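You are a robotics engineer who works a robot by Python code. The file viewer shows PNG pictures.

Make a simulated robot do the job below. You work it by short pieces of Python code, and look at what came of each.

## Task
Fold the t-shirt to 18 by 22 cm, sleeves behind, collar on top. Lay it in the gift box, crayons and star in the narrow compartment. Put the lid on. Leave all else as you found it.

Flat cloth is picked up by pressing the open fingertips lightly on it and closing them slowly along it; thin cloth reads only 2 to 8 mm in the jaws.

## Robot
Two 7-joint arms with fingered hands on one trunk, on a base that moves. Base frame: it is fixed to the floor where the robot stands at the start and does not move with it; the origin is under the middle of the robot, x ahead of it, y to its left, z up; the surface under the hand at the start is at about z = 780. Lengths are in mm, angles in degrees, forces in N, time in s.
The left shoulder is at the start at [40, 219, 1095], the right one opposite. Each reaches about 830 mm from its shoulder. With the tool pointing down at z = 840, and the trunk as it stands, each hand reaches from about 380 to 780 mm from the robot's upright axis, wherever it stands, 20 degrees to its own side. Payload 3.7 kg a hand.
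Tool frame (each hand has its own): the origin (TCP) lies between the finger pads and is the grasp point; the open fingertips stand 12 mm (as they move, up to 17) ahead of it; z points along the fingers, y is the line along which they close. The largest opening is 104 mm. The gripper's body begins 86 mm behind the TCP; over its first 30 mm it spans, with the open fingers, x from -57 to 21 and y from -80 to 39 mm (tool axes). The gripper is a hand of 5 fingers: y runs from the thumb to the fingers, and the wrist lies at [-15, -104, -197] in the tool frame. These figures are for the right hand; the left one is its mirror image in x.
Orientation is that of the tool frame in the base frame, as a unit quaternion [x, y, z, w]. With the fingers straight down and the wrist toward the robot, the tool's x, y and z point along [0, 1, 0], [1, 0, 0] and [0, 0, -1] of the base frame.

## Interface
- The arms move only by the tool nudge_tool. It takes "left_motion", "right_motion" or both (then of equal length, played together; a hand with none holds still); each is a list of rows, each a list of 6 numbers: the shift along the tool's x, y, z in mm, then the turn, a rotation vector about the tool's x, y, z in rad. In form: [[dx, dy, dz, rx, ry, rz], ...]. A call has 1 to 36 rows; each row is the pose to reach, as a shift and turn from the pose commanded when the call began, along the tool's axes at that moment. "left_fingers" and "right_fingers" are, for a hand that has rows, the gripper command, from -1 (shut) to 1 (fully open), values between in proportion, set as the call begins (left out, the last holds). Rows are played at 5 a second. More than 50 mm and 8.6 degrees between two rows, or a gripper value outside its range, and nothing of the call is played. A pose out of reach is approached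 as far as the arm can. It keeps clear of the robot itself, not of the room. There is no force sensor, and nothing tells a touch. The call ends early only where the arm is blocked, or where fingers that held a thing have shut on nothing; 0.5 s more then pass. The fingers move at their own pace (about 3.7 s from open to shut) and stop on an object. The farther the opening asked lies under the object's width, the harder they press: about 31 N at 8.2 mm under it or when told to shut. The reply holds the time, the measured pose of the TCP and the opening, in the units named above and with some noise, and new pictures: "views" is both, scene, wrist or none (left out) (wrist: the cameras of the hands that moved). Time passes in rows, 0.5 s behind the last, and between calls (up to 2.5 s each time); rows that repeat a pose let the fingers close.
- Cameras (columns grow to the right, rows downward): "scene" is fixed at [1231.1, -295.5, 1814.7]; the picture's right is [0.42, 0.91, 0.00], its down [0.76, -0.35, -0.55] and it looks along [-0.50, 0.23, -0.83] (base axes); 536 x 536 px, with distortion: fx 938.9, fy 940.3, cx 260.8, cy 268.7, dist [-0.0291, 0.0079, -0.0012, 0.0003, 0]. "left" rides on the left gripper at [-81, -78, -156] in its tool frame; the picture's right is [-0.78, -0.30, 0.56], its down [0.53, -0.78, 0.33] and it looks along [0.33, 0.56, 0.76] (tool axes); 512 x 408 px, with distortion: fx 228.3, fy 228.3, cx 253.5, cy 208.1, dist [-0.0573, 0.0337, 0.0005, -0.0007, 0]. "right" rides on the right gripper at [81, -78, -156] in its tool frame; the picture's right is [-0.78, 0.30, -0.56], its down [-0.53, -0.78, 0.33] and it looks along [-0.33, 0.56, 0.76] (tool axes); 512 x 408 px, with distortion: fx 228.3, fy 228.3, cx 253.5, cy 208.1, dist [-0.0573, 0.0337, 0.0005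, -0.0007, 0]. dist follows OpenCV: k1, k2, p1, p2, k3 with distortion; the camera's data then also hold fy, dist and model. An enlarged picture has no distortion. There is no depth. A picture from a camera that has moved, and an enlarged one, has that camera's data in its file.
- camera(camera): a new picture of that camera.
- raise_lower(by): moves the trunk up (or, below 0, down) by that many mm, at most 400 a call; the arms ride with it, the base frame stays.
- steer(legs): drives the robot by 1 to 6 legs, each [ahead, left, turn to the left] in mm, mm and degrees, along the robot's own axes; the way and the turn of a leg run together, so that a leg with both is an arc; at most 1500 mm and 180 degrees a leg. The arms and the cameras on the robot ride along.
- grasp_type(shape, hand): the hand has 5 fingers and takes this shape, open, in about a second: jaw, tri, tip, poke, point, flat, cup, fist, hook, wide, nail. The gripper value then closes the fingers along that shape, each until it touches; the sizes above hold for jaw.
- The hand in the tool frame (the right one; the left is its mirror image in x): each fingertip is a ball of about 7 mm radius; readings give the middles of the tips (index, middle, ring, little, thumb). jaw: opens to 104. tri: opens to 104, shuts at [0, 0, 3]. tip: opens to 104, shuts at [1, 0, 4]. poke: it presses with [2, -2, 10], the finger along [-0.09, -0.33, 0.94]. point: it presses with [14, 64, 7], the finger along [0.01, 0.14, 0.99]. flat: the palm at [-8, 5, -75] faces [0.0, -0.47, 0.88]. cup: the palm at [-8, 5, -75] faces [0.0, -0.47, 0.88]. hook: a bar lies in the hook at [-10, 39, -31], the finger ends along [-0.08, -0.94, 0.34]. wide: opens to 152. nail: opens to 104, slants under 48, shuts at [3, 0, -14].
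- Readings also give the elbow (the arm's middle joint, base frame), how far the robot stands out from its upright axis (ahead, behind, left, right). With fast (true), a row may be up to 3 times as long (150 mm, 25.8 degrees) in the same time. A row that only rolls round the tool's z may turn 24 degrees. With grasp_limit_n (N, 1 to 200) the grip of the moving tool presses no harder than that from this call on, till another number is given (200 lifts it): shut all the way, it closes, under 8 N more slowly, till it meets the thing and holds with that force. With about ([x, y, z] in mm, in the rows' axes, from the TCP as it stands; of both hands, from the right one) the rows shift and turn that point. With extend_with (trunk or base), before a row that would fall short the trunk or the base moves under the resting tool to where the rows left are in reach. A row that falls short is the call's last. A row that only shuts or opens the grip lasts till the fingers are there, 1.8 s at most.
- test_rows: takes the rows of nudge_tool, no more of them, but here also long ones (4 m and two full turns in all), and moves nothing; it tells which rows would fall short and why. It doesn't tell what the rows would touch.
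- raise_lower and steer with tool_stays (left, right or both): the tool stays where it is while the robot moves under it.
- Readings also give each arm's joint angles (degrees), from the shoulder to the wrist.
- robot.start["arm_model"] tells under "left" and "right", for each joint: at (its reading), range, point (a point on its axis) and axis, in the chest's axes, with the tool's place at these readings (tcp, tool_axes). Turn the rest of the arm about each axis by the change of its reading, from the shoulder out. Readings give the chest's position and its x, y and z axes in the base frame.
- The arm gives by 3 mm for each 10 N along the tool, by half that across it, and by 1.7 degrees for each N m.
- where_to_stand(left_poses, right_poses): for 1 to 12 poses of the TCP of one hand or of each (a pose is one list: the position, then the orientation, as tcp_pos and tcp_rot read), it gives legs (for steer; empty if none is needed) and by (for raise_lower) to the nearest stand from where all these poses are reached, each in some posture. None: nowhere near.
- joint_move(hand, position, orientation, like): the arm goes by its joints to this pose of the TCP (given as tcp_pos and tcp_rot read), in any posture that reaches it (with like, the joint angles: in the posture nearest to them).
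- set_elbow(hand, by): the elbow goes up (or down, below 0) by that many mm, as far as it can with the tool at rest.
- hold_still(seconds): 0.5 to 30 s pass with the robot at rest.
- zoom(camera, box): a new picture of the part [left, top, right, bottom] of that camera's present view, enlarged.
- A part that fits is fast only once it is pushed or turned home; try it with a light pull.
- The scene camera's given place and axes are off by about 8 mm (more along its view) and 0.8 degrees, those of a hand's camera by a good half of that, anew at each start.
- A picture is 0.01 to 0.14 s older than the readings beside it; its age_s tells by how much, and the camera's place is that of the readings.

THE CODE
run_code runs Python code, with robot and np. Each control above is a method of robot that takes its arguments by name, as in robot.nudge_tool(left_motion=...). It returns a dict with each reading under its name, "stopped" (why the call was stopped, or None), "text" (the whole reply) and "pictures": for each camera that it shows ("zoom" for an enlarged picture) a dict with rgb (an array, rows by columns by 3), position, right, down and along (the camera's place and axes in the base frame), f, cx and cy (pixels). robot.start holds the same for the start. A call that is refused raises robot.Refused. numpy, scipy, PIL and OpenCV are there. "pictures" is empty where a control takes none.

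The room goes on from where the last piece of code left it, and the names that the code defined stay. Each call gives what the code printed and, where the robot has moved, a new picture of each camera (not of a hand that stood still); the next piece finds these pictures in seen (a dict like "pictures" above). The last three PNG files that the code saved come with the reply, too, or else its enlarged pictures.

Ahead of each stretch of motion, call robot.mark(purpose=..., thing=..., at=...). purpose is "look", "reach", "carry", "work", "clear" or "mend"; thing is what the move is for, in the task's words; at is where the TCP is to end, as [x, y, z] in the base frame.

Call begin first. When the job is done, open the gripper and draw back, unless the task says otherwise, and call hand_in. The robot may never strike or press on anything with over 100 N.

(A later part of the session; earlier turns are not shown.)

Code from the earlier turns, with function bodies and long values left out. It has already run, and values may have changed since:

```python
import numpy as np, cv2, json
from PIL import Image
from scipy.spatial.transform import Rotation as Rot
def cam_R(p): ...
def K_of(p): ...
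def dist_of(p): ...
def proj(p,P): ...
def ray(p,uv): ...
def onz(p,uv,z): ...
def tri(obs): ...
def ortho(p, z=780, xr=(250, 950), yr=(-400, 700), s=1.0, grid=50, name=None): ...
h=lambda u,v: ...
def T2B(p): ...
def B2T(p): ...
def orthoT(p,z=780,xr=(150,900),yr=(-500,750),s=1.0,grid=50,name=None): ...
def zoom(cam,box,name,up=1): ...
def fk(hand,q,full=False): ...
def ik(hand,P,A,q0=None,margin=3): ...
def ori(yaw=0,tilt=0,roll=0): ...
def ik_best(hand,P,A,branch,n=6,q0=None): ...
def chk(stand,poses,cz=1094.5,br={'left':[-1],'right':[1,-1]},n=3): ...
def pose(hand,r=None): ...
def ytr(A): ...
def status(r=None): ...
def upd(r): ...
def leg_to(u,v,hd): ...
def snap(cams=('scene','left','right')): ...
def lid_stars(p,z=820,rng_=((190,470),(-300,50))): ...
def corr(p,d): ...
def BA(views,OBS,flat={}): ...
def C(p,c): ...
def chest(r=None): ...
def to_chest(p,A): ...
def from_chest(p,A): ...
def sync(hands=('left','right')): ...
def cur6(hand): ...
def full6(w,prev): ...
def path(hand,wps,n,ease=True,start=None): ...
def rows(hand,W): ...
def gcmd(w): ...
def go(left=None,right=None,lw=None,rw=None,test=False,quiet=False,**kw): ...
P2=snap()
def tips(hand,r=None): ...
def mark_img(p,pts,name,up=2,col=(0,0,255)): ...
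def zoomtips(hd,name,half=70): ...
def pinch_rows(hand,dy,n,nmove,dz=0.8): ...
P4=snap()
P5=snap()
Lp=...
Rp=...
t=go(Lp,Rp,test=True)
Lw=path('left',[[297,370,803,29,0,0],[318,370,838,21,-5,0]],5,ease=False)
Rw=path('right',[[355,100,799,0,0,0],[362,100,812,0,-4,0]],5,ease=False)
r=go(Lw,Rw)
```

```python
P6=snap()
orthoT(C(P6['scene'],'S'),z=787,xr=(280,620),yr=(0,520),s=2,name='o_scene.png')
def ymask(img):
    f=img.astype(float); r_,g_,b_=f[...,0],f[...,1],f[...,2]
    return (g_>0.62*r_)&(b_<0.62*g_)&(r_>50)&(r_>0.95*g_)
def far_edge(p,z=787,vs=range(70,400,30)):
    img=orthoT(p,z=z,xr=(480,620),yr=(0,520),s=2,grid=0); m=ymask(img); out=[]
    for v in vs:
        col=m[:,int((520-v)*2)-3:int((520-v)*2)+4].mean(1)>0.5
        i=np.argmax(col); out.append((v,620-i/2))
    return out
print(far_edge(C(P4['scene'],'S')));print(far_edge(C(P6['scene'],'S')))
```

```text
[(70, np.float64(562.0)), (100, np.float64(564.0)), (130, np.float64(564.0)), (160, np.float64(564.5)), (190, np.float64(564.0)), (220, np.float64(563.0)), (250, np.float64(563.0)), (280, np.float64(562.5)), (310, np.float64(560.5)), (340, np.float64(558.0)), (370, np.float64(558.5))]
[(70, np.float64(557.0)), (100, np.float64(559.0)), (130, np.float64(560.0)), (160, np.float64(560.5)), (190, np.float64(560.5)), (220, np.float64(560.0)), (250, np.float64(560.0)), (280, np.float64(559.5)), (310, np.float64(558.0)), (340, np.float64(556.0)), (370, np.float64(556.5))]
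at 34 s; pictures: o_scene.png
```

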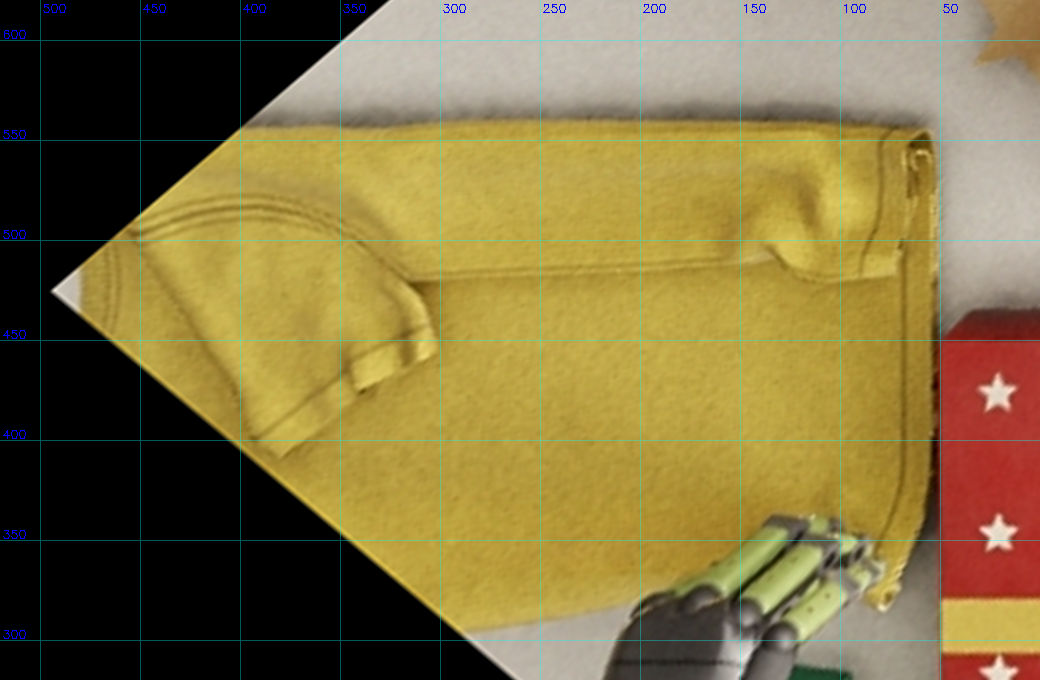

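```python
Lw=path('left',[[342,370,855,12,-8,0],[372,370,862,2,-12,0],[405,370,855,-7,-16,0],[430,370,838,-14,-19,0],[443,370,818,-18,-22,0]],11,ease=False)
Rw=path('right',[[368,100,817,0,-8,0],[375,100,820,0,-12,0],[383,100,819,0,-16,0],[389,100,815,0,-19,0],[393,100,809,0,-22,0]],11,ease=False)
r=go(Lw,Rw)
P7=snap()
orthoT(C(P7['scene'],'S'),z=787,xr=(280,620),yr=(0,520),s=2,name='o_scene.png')
orthoT(C(P7['left'],'L'),z=786,xr=(280,620),yr=(0,520),s=2,name='o_left.png')
orthoT(C(P7['right'],'R'),z=786,xr=(280,620),yr=(0,520),s=2,name='o_right.png')
print(far_edge(C(P7['scene'],'S')))
```

```text
left meas-cmd [ 0.  -0.1  0.4] [0.2 0.1 0. ]
right meas-cmd [-0.2  0.3  0.3] [-0.1  0.2  0. ]
t 36.3 stopped None | base [-126.6  169.8] -0.3 chest z 1094.9 out [640.0, 380.0, 440.0, 400.0]
  left [443.  369.9 818.4] [-17.8 -21.9   0. ] w 0.0 q [62, 29, -50, 75, 55, -91, 14] elb [173. 530. 973.]
  right [392.8 100.3 809.3] [ -0.1 -21.8   0. ] w 0.0 q [79, 24, -86, 86, -113, 82, -118] elb [ 207. -161. 1041.]
[(70, np.float64(557.0)), (100, np.float64(559.0)), (130, np.float64(560.0)), (160, np.float64(560.0)), (190, np.float64(560.5)), (220, np.float64(560.0)), (250, np.float64(560.5)), (280, np.float64(559.5)), (310, np.float64(558.0)), (340, np.float64(556.5)), (370, np.float64(556.5))]
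at 36 s; pictures: scene, right, left, o_scene.png, o_left.png, o_right.png
```

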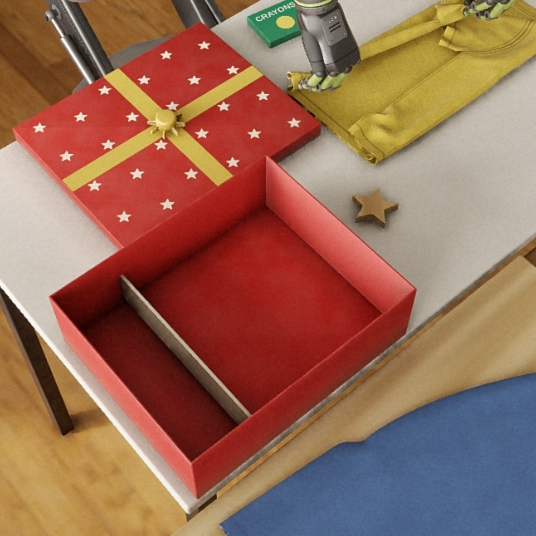

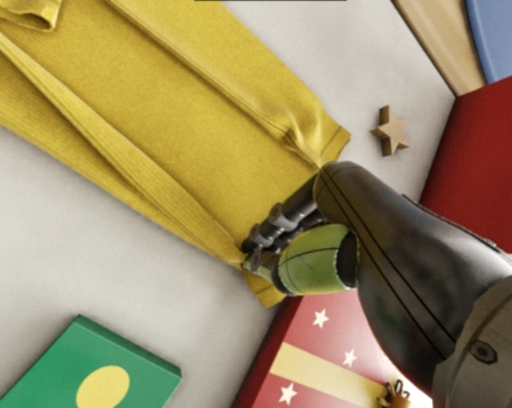

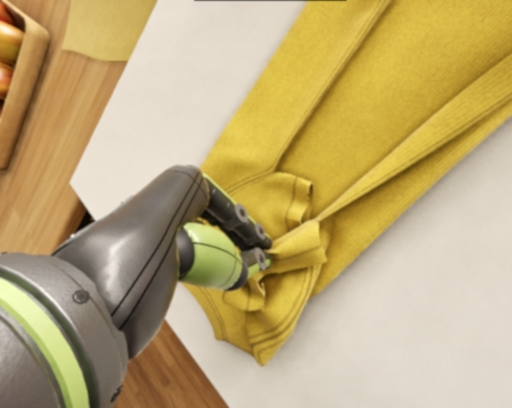

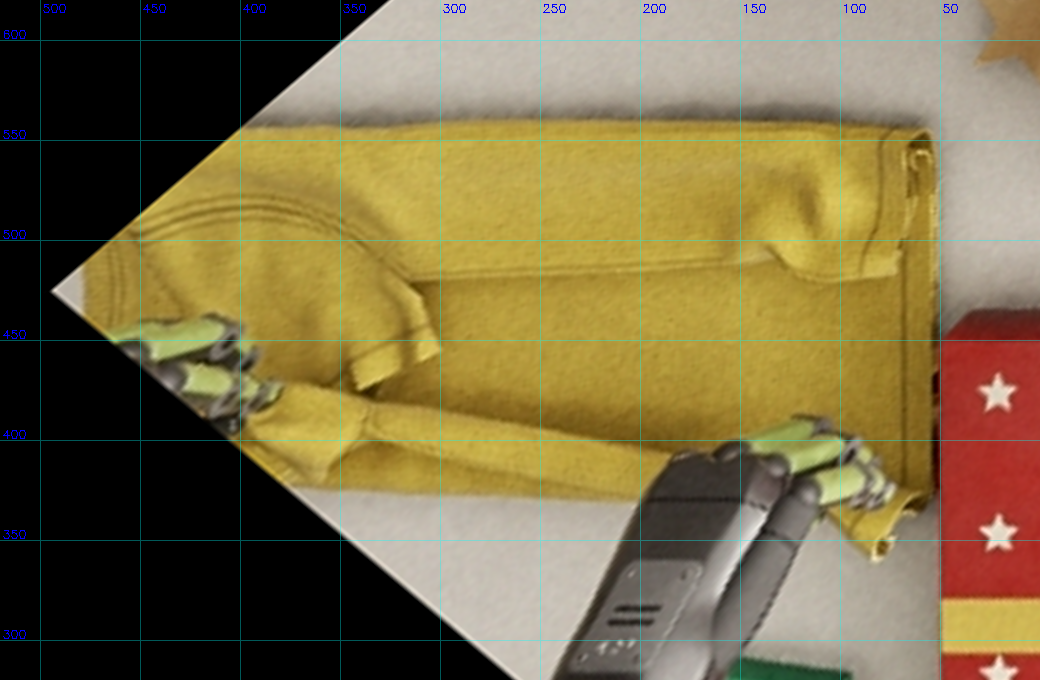

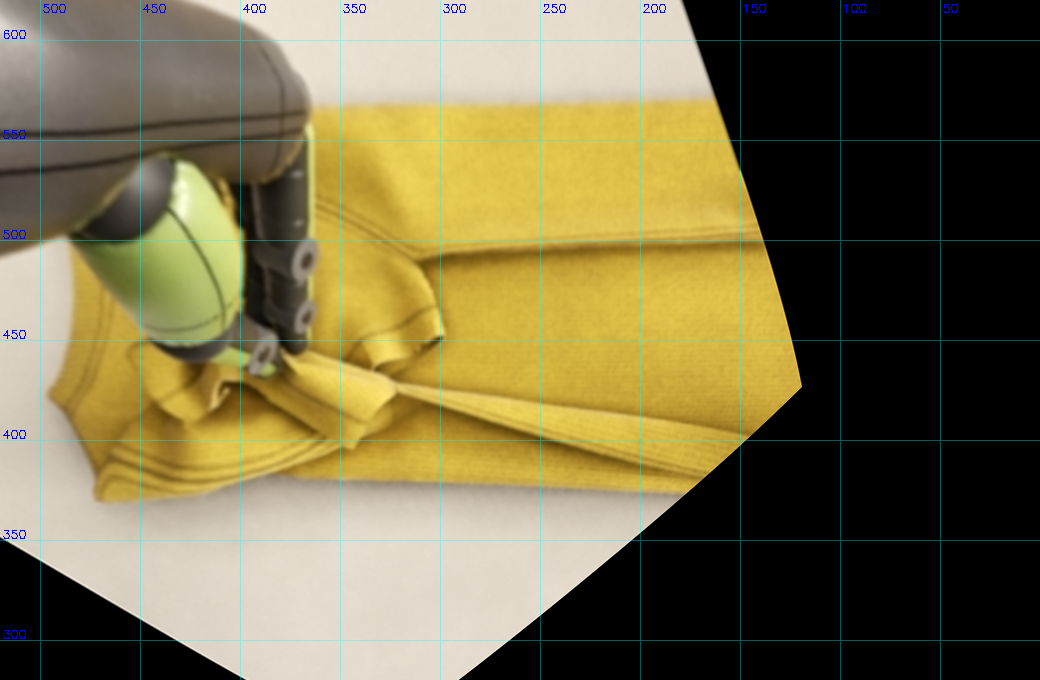

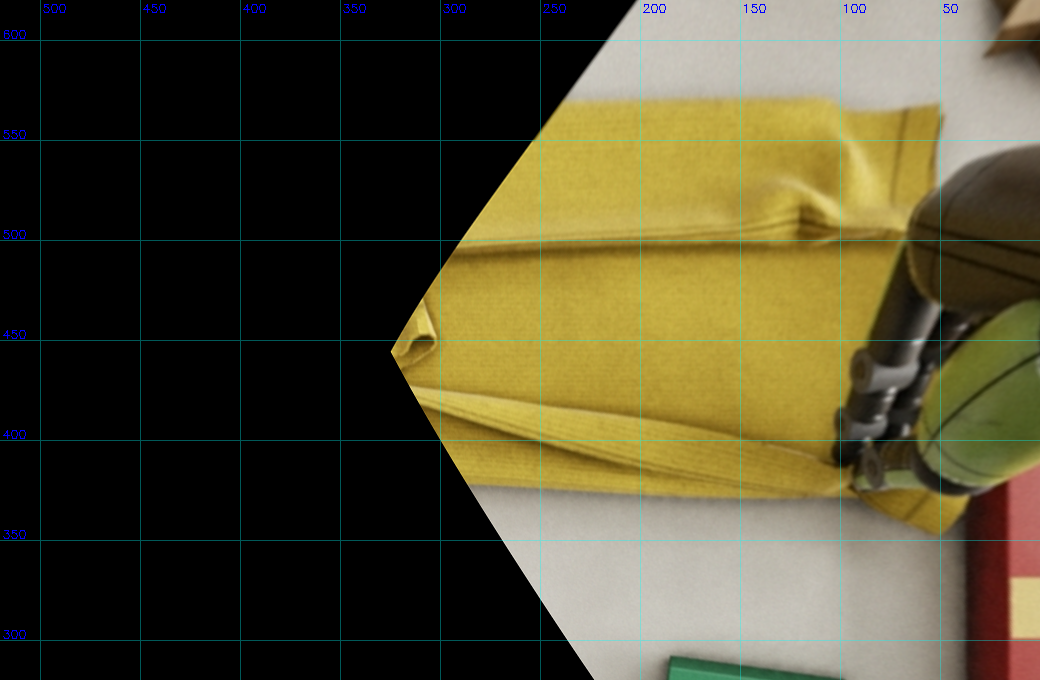

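```python
Lw=path('left',[[451,364,811,-25,-22,0]],4);Rw=path('right',[[406,99,804,0,-22,0]],4)
r=go(Lw,Rw,quiet=True)
robot.mark(purpose='clear',thing='t-shirt near side',at=T2B([500,95,830]).tolist())
Lw=np.r_[path('left',[[455,363,811,-25,-16,0]],3,ease=False),path('left',[[530,345,811,-25,-8,0],[555,340,840,-22,-4,0]],9,start=[455,363,811,-25,-16,0],ease=False)]
Rw=np.r_[path('right',[[409,97,802,0,-14,0]],3,ease=False),path('right',[[435,92,802,0,-8,0],[472,92,803,0,-6,0],[495,95,832,0,-3,0]],9,start=[409,97,802,0,-14,0],ease=False)]
t=go(Lw,Rw,test=True)
if 'every row is in reach' in t['text']:
    r=go(Lw,Rw,lw=26,rw=26)
    P8=snap()
    orthoT(C(P8['scene'],'S'),z=787,xr=(280,620),yr=(0,520),s=2,name='o_scene.png')
    orthoT(C(P8['left'],'L'),z=788,xr=(280,620),yr=(0,520),s=2,name='o_left.png')
    z=zoom('scene',[276,0,536,200],'zs.png',1.6)
```

```text
every row is in reach
left fingertips at the last pose, as now bent (base frame): [[446.0, 467.0, 837.0], [448.0, 484.0, 837.0], [447.0, 502.0, 841.0], [452.0, 517.0, 853.0], [435.0, 475.0, 839.0]]
right fingertips at the last pose, as now bent (base frame): [[453.0, 230.0, 829.0], [457.0, 212.0, 828.0], [459.0, 195.0, 832.0], [466.0, 181.0, 845.0], [444.0, 219.0, 830.0]]
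left meas-cmd [-0.6 -0.5  1.4] [ 0.1 -0.1  0.1]
right meas-cmd [-0.4 -0.6  1. ] [-0.1  0.1  0.2]
t 41.6 stopped None | base [-126.6  169.8] -0.3 chest z 1095.0 out [750.0, 380.0, 390.0, 390.0]
  left [554.4 339.5 841.4] [-21.9  -4.1   0.1] w 28.1 q [68, 20, -47, 55, 51, -70, 1] elb [202. 483. 992.]
  right [494.6  94.4 833. ] [-0.1 -2.9  0.2] w 25.7 q [81, 22, -87, 77, -127, 69, -119] elb [ 212. -149. 1051.]
at 42 s; pictures: scene, right, left, o_scene.png, o_left.png, zs.png
```

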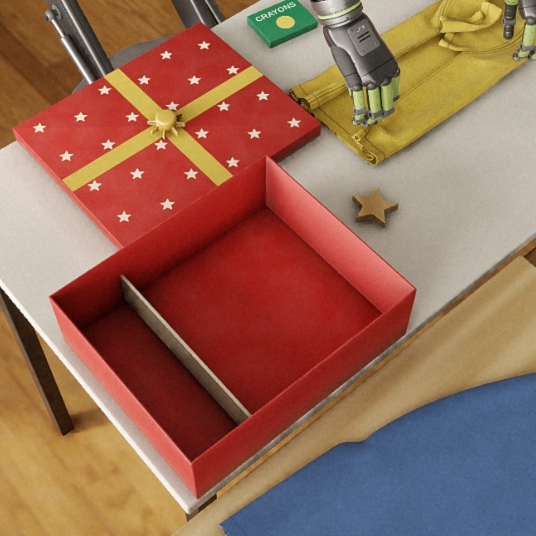

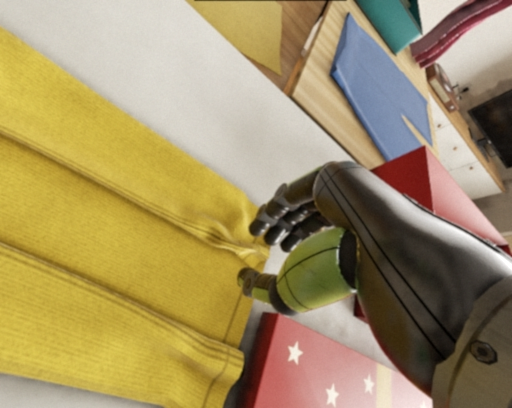

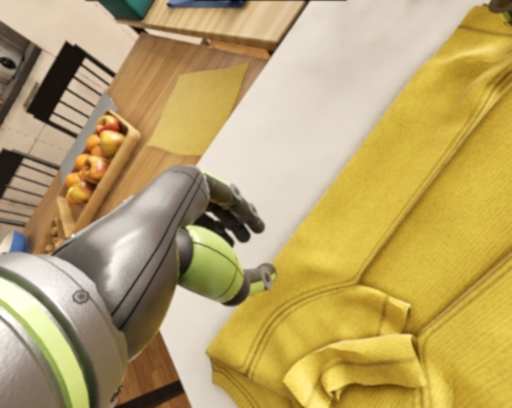

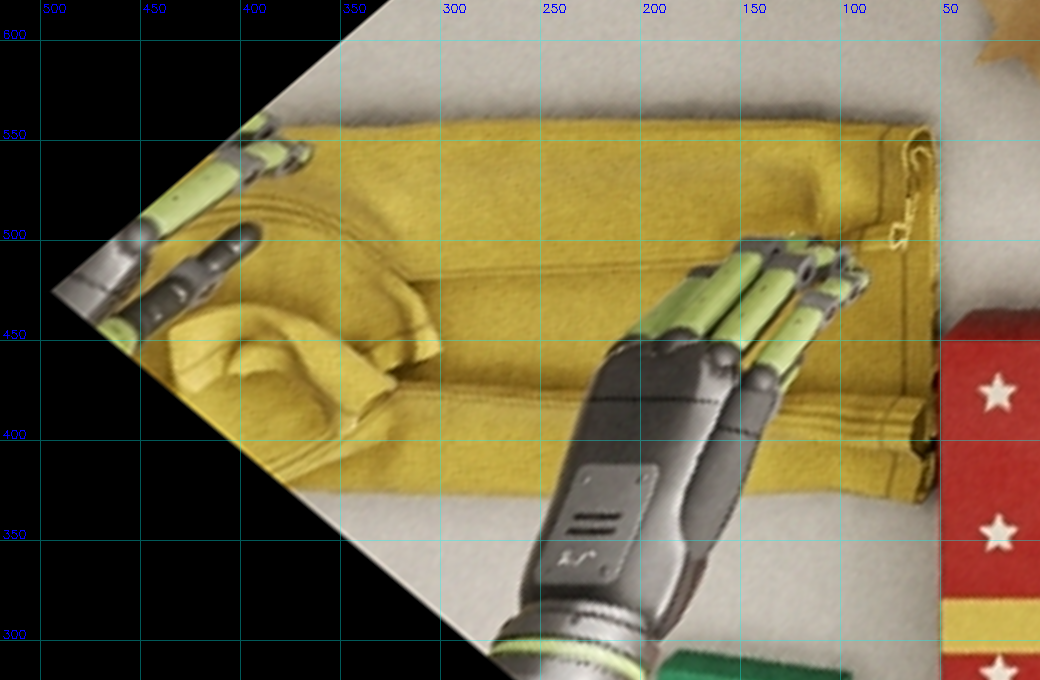

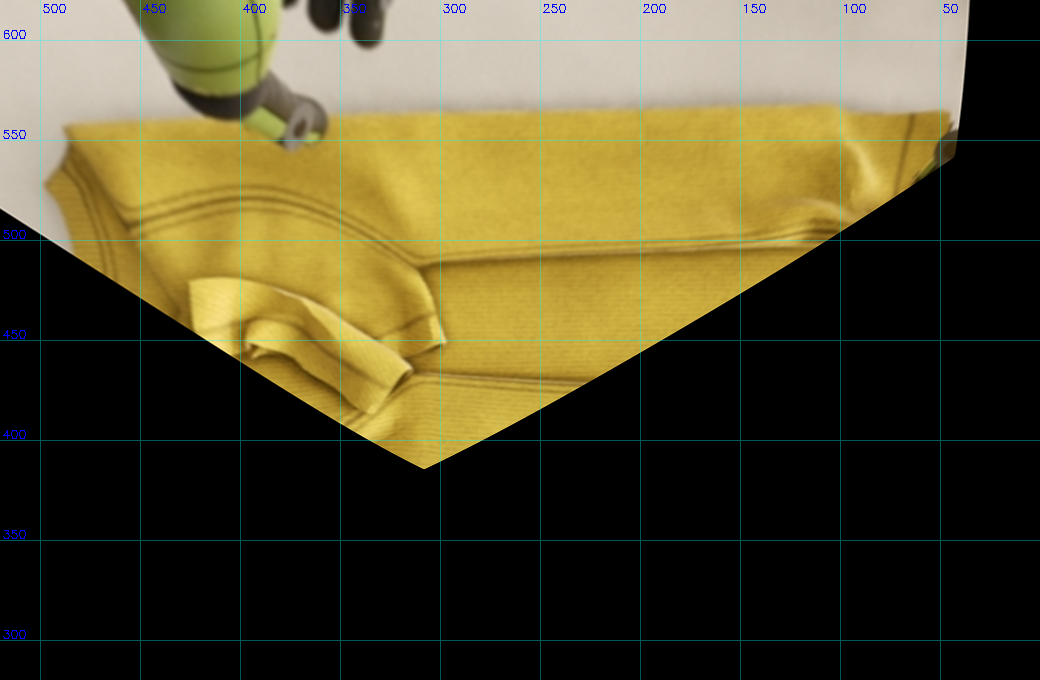

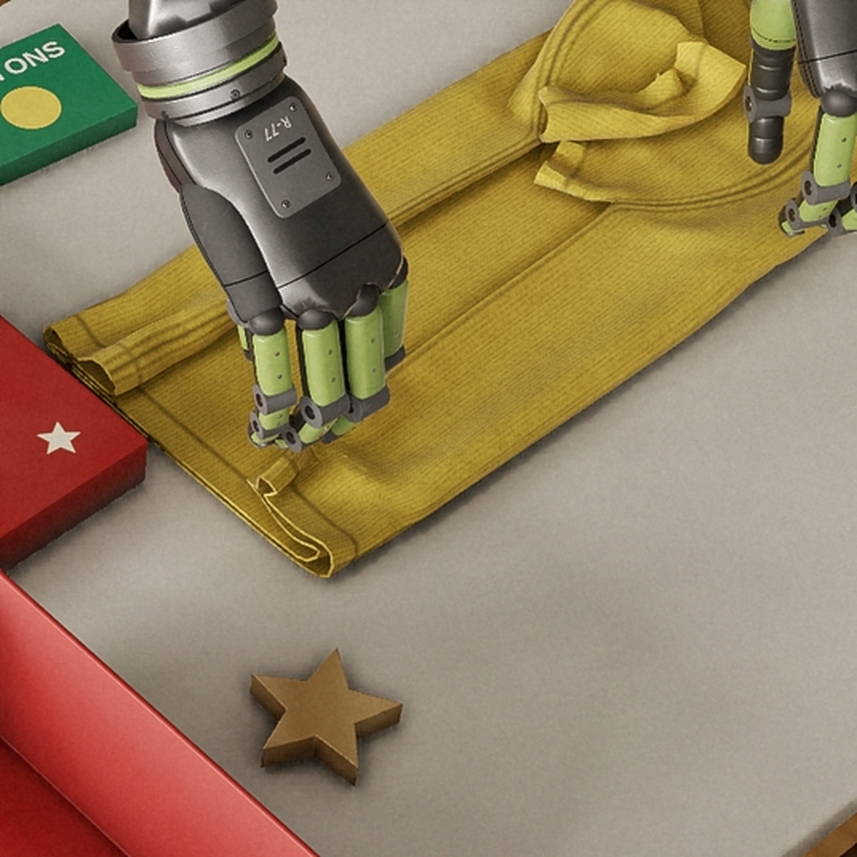

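```python
zs=zoom('scene',[426,0,516,70],'zs.png',1.6)
zl=zoom('left',[260,280,440,408],'zl.png',1.6)
print(zs['rgb'].shape,zl['rgb'].shape)
```

```text
(536, 536, 3) (410, 512, 3)
at 42 s; pictures: zs.png, zl.png
```

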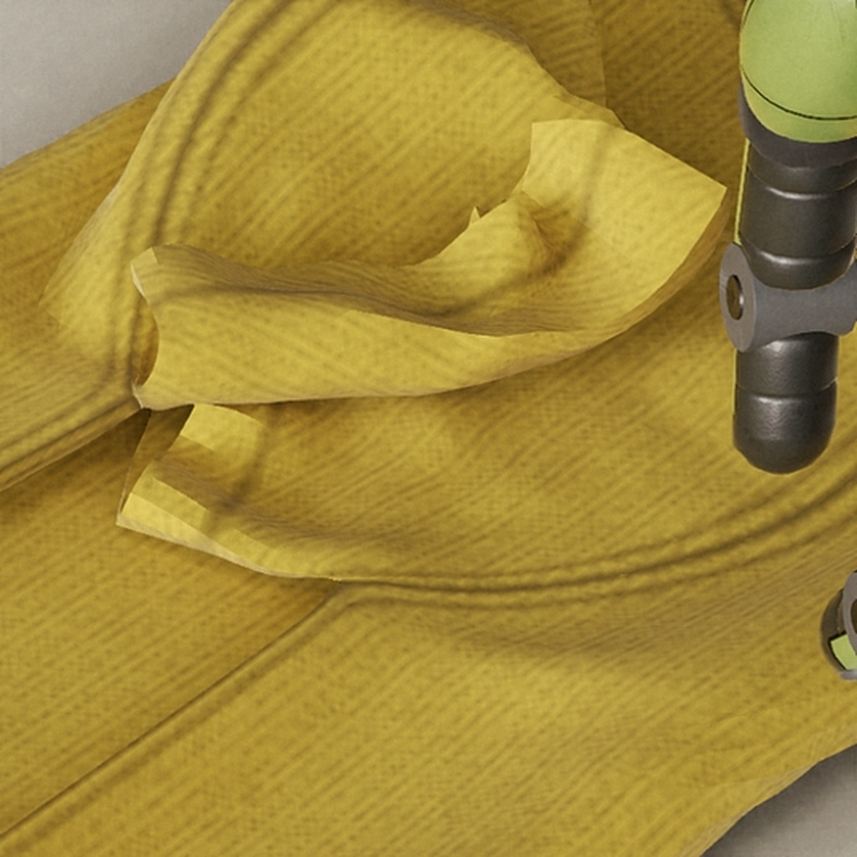

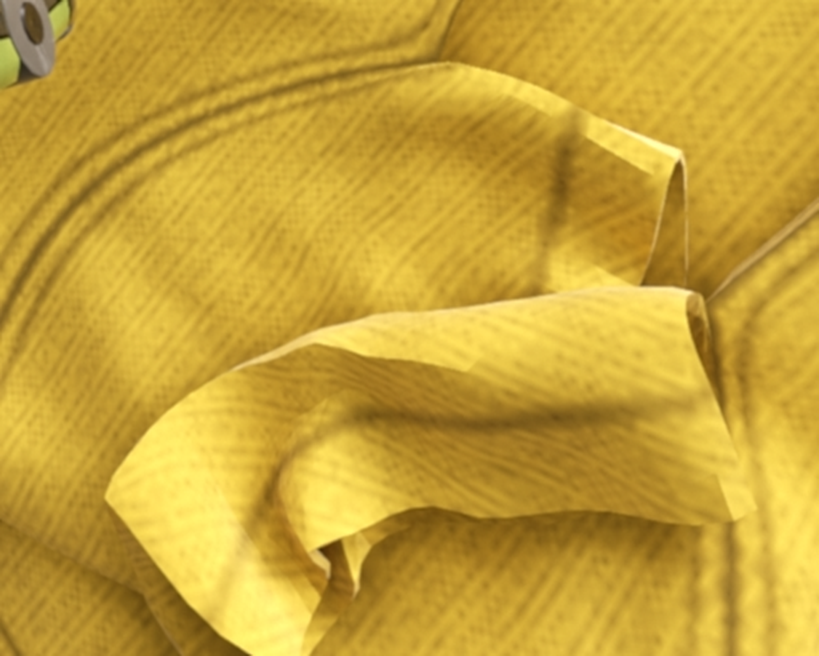

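```python
def zp(uv,up=1.6): return ((uv[0]+.5)/up-.5,(uv[1]+.5)/up-.5)
Zs,Zl=C(zs,'S'),C(zl,'L')
for n,a,b in [('cuff low corner',(131,265),(755,513)),('fold top corner',(726,188),(105,497)),('far cuff corner',(117,524),(683,157)),('far pit',(340,585),(445,62)),('near pit',(137,400),(708,300)),('cuff mid',(520,195),(325,560))]:
    X,e=tri([(Zs,zp(a)),(Zl,zp(b))]); print(n,B2T(X).round(1),e)
```

```text
cuff low corner [415.4 331.2 802. ] [0.2 0.2]
fold top corner [475.7 406.3 817.1] [1.4 1.4]
far cuff corner [447.9 297.6 788.6] [0.4 0.4]
far pit [483.5 311.3 792.7] [0.3 0.3]
near pit [434.8 312.9 797.2] [0.3 0.3]
cuff mid [448.  387.1 807. ] [0.5 0.5]
at 42 s; pictures: none, as the robot has not moved
```

```python
for H,B in [(40,(-20,-150)),(50,(0,-170))]:
    print('H',H,B)
    ps=[]
    for yl,yr in [(65,70),(70,90),(70,110)]:
        ps+=[(f'pick{yl}','left',(400,82,793),(yl,0)),(f'pick{yr}','right',(530,82,793),(yr,0))]
    ps+=[('put','left',(400,170,810),(70,-20)),('put','right',(530,170,810),(75,-20)),('put','right',(530,170,810),(105,-20))]
    chk((B[0],B[1],H),ps)
print('box')
ps=[('hang','left',(550,-165,1100),(-20,0)),('hang','right',(550,-280,1100),(20,0)),('lay','left',(725,-165,820),(-20,10)),('lay','right',(725,-280,820),(20,10)),('lay','right',(725,-280,820),(0,10))]
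chk((30,-222,0),ps)
# probe how near the hands may come (robot frame, no motion)
for sp,yl,yr,rl,rr_ in [(130,0,0,0,0),(130,-20,20,0,0),(130,-30,30,0,0),(130,0,0,-15,15),(110,-30,30,0,0),(110,-20,20,-10,10)]:
    print(sp,yl,yr,rl,rr_,end=': ')
    t=robot.test_rows(left_motion=rows('left',[[480,170+sp/2,900,yl,0,rl]]),right_motion=rows('right',[[480,170-sp/2,900,yr,0,rr_]]))
    print(t['text'].split('left fingertips')[0][:400])
```

```text
H 40 (-20, -150)
pick65    left   | e   0 m 15 [87, -8, -107, 82, 57, -91, 120] ez1076
pick70    right  | e   0 m 17 [86, 45, -103, 91, -109, 39, -155] ez1074 | e   0 m 52 [56, 42, -60, 91, 58, -60, 12] ez968
pick70    left   | e   0 m 13 [88, -10, -108, 80, 59, -93, 124] ez1077
pick90    right  | e  37 m  0 [103, 39, -132, 92, -90, 19, -172] ez1142 | e   0 m 49 [62, 42, -65, 82, 80, -57, -18] ez987
pick70    left   | e   0 m 13 [88, -10, -108, 80, 59, -93, 124] ez1077
pick110   right  | e  94 m  0 [110, 34, -144, 98, -99, 8, -172] ez1173 | e   0 m 53 [67, 39, -71, 71, 99, -62, -48] ez1003
put       left   | e   0 m 28 [83, 6, -93, 72, 68, -87, 97] ez1059
put       right  | e  24 m  0 [88, 18, -101, 58, -90, 61, -172] ez1082 | e   0 m 35 [75, 12, -67, 46, 68, -76, -5] ez1023
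put       right  | e 108 m  0 [102, 20, -125, 81, -90, 41, -172] ez1148 | e   0 m 32 [81, 9, -80, 35, 89, -74, -41] ez1049
H 50 (0, -170)
pick65    left   | e   0 m 10 [84, -13, -104, 79, 52, -90, 113] ez1058
pick70    right  | e   0 m 22 [67, 58, -79, 101, -121, 50, -150] ez1027 | e   0 m 43 [47, 53, -51, 101, 54, -62, 21] ez964
pick70    left   | e   0 m  8 [85, -15, -105, 77, 54, -92, 117] ez1062
pick90    right  | e  16 m  0 [107, 51, -135, 98, -90, 20, -172] ez1144 | e   0 m 48 [52, 54, -56, 94, 74, -56, -9] ez982
pick70    left   | e   0 m  9 [80, -14, -100, 77, 48, -96, 114] ez1039
pick110   right  | e  74 m  0 [113, 45, -147, 103, -100, 9, -172] ez1169 | e   0 m 50 [61, 53, -66, 84, 95, -58, -39] ez1003
put       left   | e   0 m 19 [85, -4, -96, 64, 72, -82, 90] ez1069
put       right  | e   0 m  1 [88, 29, -99, 63, -90, 63, -171] ez1081 | e   0 m 37 [72, 28, -68, 63, 68, -78, 6] ez1014
put       right  | e  85 m  0 [102, 31, -123, 85, -90, 45, -172] ez1143 | e   0 m 38 [75, 26, -71, 56, 80, -77, -28] ez1025
box
hang      left   | e   0 m 32 [111, 29, -80, 93, 83, -83, 46] ez1199
hang      right  | e   0 m 20 [98, 26, -63, 93, -108, 95, -137] ez1147 | e   0 m 19 [97, 25, -61, 93, 71, -96, 43] ez1142
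lay       left   | e   0 m 38 [65, 15, -61, 60, 42, -52, 23] ez975
lay       right  | e   0 m 26 [77, 18, -85, 61, -125, 42, -146] ez1028 | e   0 m 38 [65, 15, -60, 61, 42, -52, 22] ez974
lay       right  | e   0 m 29 [83, 14, -98, 62, -135, 52, -112] ez1055 | e   0 m 35 [69, 12, -70, 62, 29, -61, 54] ez990
130 0 0 0 0: every row is in reach

130 -20 20 0 0: every row is in reach

130 -30 30 0 0: every row is in reach

130 0 0 -15 15: every row is in reach

110 -30 30 0 0: every row is in reach

110 -20 20 -10 10: every row is in reach
at 42 s; pictures: scene
```

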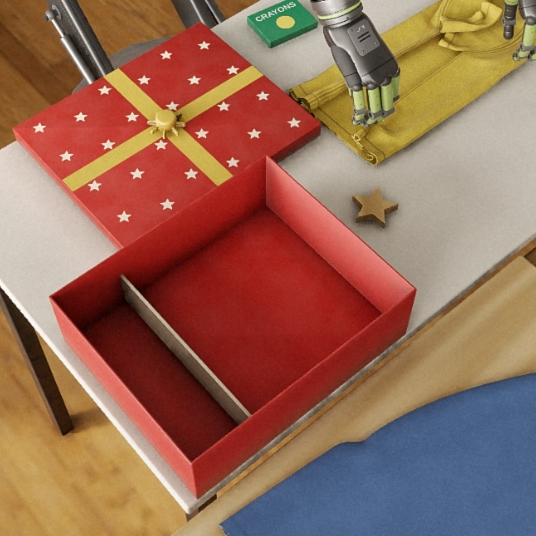

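```python
for sp in [100,80,60,30,0]:
    print(sp,end=': ')
    t=robot.test_rows(left_motion=rows('left',[[480,170+sp/2,900,0,0,0]]),right_motion=rows('right',[[480,170-sp/2,900,0,0,0]]))
    print(t['text'].split('left fingertips')[0][:400])
pl=pose('left')[0]
t=robot.test_rows(right_motion=rows('right',[[pl[0],pl[1]-60,pl[2],0,0,0]])); print(t['text'][:500])
t=robot.test_rows(right_motion=rows('right',[[pl[0],pl[1]-130,pl[2],-20,0,0]])); print(t['text'][:500])
im=Image.fromarray(P2['scene']['rgb'][0:200,330:530]).resize((800,800),Image.LANCZOS); im.save('z.png')
```

```text
100: every row is in reach

80: every row is in reach

60: every row is in reach

30: left hand would fall short: row 1 (row 1: the arm would meet the other arm; short by 17.0 mm and 2.0 degrees; another posture of the arm reaches the last pose; with extend_with the robot looks for a place from which the rows are in reach)

0: left hand would fall short: row 1 (row 1: the arm would meet the other arm; short by 26.0 mm and 3.0 degrees; another posture of the arm reaches the last pose; with extend_with the robot looks for a place from which the rows are in reach)
right hand would fall short: row 1 (row 1: the arm would meet the other arm; short by 10.0 mm and 0.0 degrees; another posture of the arm reaches the last pose; 
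right hand would fall short: row 1 (row 1: joint 2 at its end (1 is at the shoulder); short by 13.0 mm and 0.0 degrees; no clear posture reaches the last pose from here; it does with the base 100.0 mm ahead and 0.0 to the left; it does with the tool turned by [26.0, -15.0, 0.0] degrees about the base axes; with extend_with the robot looks for a place from which the rows are in reach)
right fingertips at the last pose, as now bent (base frame): [[478.0, 427.0, 838.0], [483.0, 410.0, 838.0], [488.
every row is in reach
right fingertips at the last pose, as now bent (base frame): [[500.0, 353.0, 838.0], [498.0, 336.0, 838.0], [498.0, 320.0, 842.0], [497.0, 304.0, 854.0], [458.0, 350.0, 839.0]]
at 42 s; pictures: scene, z.png
```

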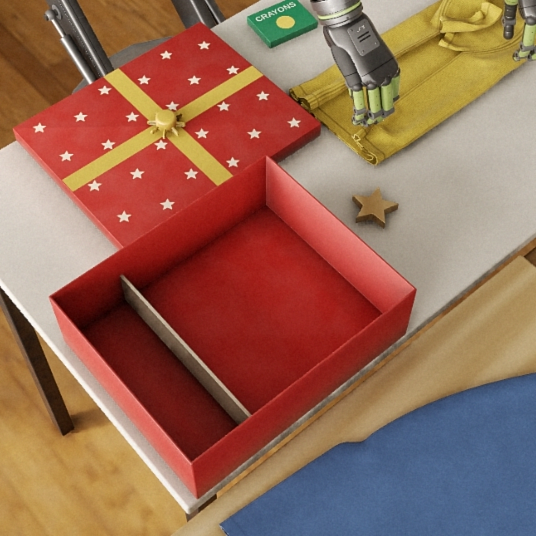

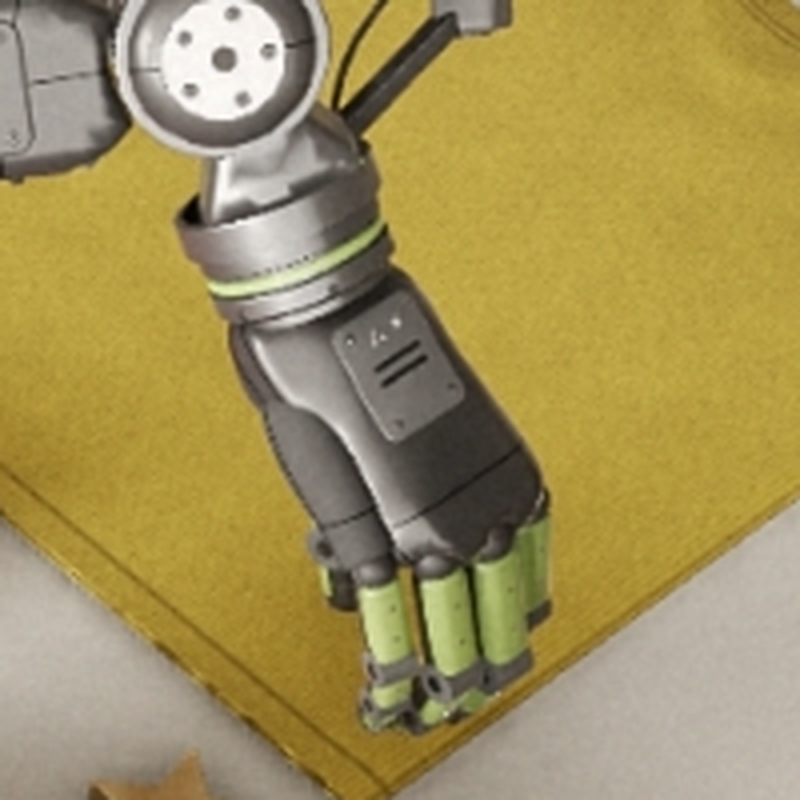

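```python
def margins(stand,poses,cz=1094.5):
    Rz=Rot.from_euler('z',stand[2],degrees=True).as_matrix(); out=[]
    for hand,p,o in poses:
        P=Rz.T@(np.array(p,float)-np.array([stand[0],stand[1],0]))-np.array([4.7,0,cz]); A=Rz.T@ori(*o)
        q,e,mg=ik_best(hand,P,A,1 if hand=='right' else -1,2)
        out.append(int(mg if e<1 else -e))
    return out
ps=[('left',(398,80,793),(55,0)),('right',(522,80,793),(62,0)),('left',(398,200,850),(55,-8)),('right',(522,200,850),(62,-8)),('left',(398,230,812),(55,-15)),('right',(522,230,812),(62,-15))]
for H in [25,35,45,55]:
    for B in [(-60,-200),(-30,-150),(0,-100),(10,-170),(0,-30)]:
        print(H,B,margins((B[0],B[1],H),ps))
def camgap(l6,r6):
    pl,Al,pr,Ar=np.array(l6[:3]),ori(*l6[3:]),np.array(r6[:3]),ori(*r6[3:])
    t=np.linspace(0,1,9)[:,None]
    def parts(p,A,s):
        cam=p+A@np.array([81*s,-78,-160]); br=p+(np.array([10*s,-72,-150])*(1-t)+np.array([81*s,-78,-160])*t)@A.T
        ax=p+(np.array([-15*s,-10,-70])*(1-t)+np.array([-15*s,-104,-197])*t)@A.T
        return cam,br,ax
    cl,bl,al=parts(pl,Al,-1); cr,br,ar=parts(pr,Ar,1)
    d=lambda a,b: np.linalg.norm(np.atleast_2d(a)[:,None]-np.atleast_2d(b)[None],axis=2).min()
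    return dict(cc=round(d(cl,cr)-30),cb=round(min(d(cl,br),d(cr,bl))-20),cw=round(min(d(cl,ar),d(cr,al))-55),ww=round(d(al,ar)-80))
for yl,yr in [(55,62),(45,62),(62,62),(35,62)]:
    print(yl,yr,camgap([398,80,793,yl,0,0],[522,80,793,yr,0,0]))
```

```text
25 (-60, -200) [28, 4, 30, -52, 34, -90]
25 (-30, -150) [25, 16, 28, -11, 31, -46]
25 (0, -100) [14, 21, 29, 12, 29, -5]
25 (10, -170) [14, 25, 25, 1, 31, -36]
25 (0, -30) [13, 23, 22, 17, 26, 9]
35 (-60, -200) [27, 15, 31, -23, 34, -60]
35 (-30, -150) [22, 25, 28, 8, 32, -17]
35 (0, -100) [14, 29, 23, 19, 29, 11]
35 (10, -170) [16, 28, 31, 16, 32, -6]
35 (0, -30) [8, 24, 25, 22, 29, 16]
45 (-60, -200) [14, 21, 22, 2, 18, -30]
45 (-30, -150) [12, 25, 26, 18, 25, 6]
45 (0, -100) [9, 31, 26, 25, 28, 19]
45 (10, -170) [20, 34, 29, 23, 32, 13]
45 (0, -30) [0, 25, 17, 26, 21, 24]
55 (-60, -200) [1, 22, 4, 13, -12, -2]
55 (-30, -150) [1, 30, 11, 22, 9, 15]
55 (0, -100) [0, 25, 13, 28, 14, 24]
55 (10, -170) [9, 31, 20, 28, 19, 21]
55 (0, -30) [-34, 19, 6, 28, 9, 27]
55 62 {'cc': 50, 'cb': 38, 'cw': 12, 'ww': 68}
45 62 {'cc': 53, 'cb': 44, 'cw': 17, 'ww': 68}
62 62 {'cc': 48, 'cb': 34, 'cw': 8, 'ww': 67}
35 62 {'cc': 57, 'cb': 50, 'cw': 22, 'ww': 68}
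at 42 s; pictures: none, as the robot has not moved
```

```python
robot.mark(purpose='mend',thing='t-shirt near sleeve cuff',at=T2B([503,321,810]).tolist())
A1=path('left',[[480,358,845,-25,-2,0],[415,372,836,-27,0,0],[400,374,815,-27,0,0],[403,372,806,-27,0,0]],8)
A2=path('left',[[450,348,805,-27,0,0],[505,320,805,-27,0,0],[520,320,830,-22,0,0],[515,325,885,-10,0,0]],14,start=A1[-1],ease=False)
r=go(np.r_[A1,A2],None,lw=12)
P9=snap()
orthoT(C(P9['scene'],'S'),z=790,xr=(280,620),yr=(0,520),s=2,name='o_scene.png')
orthoT(C(P9['left'],'L'),z=790,xr=(280,620),yr=(0,520),s=2,name='o_left.png')
```

```text
left meas-cmd [-0.5 -0.1  1.4] [0.3 0.1 0.1]
t 46.5 stopped None | base [-126.6  169.8] -0.3 chest z 1094.5 out [700.0, 380.0, 420.0, 390.0]
  left [514.5 324.9 886.4] [-9.7  0.1  0.1] w 11.6 q [64, 25, -46, 79, 41, -80, 26] elb [186. 511. 978.]
  right [494.5  94.4 833. ] [-0.1 -2.9  0.2] w 25.7 q [81, 22, -87, 77, -127, 69, -119] elb [ 212. -149. 1050.]
at 46 s; pictures: scene, left, o_scene.png, o_left.png
```

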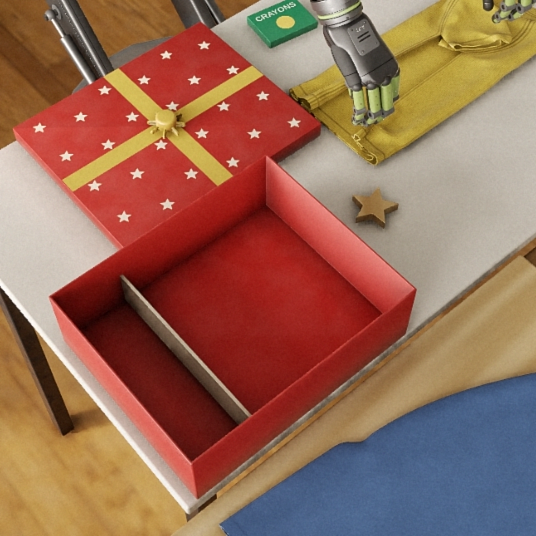

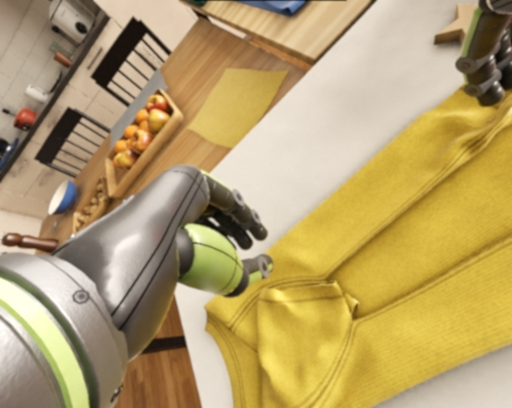

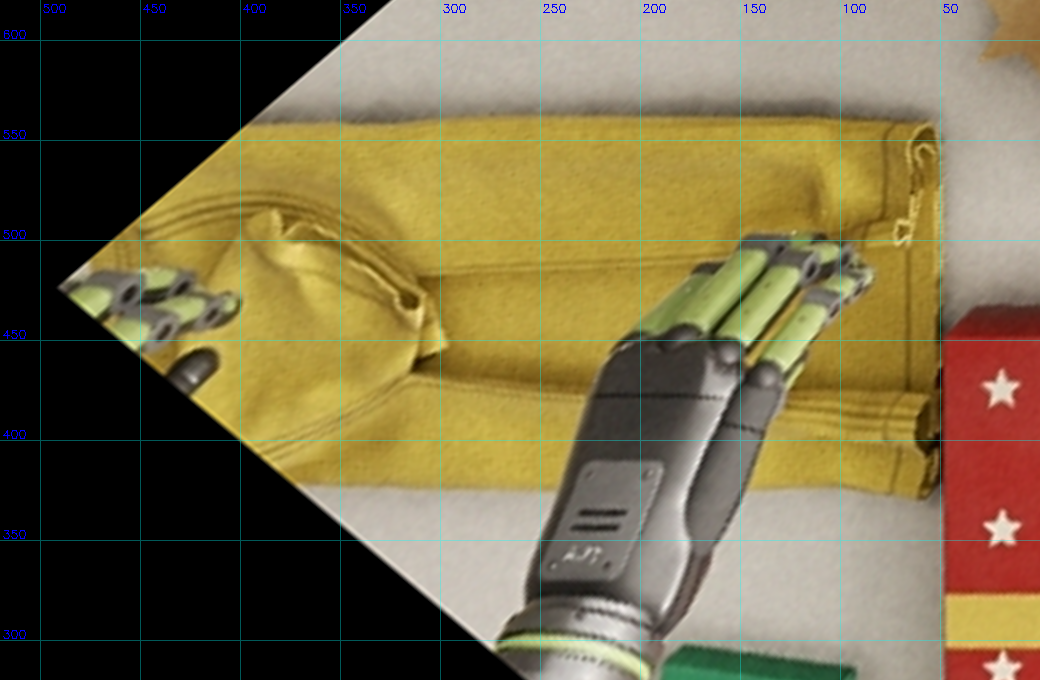

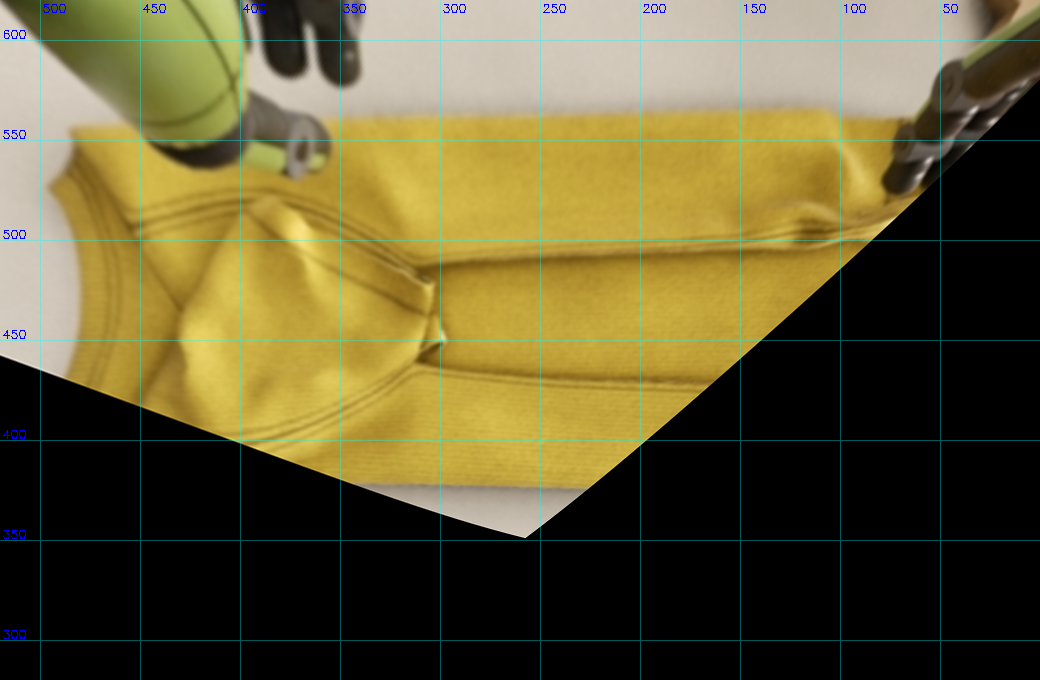

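```python
robot.mark(purpose='reach',thing='t-shirt hem',at=T2B([522,80,795]).tolist())
r=upd(robot.steer(legs=[leg_to(-2,-108,38)])); status(); sync()
P10=snap()
orthoT(C(P10['scene'],'S'),z=785,xr=(280,620),yr=(0,520),s=2,name='o_scene.png')
orthoT(C(P10['left'],'L'),z=786,xr=(280,620),yr=(50,570),s=2,name='o_left.png')
orthoT(C(P10['right'],'R'),z=786,xr=(280,620),yr=(50,570),s=2,name='o_right.png')
```

```text
t 48.8 stopped None | base [   1.7 -109.5] 39.7 chest z 1094.4 out [700.0, 380.0, 420.0, 390.0]
  left [397.5 418.2 886. ] [29.9  0.1  0. ] w 11.6 q [64, 25, -46, 79, 41, -80, 26] elb [ 26. 350. 978.]
  right [529.6 228.6 833.7] [39.6 -2.9  0. ] w 25.7 q [81, 22, -87, 77, -127, 69, -119] elb [ 469. -140. 1051.]
at 49 s; pictures: scene, right, left, o_scene.png, o_left.png, o_right.png
```

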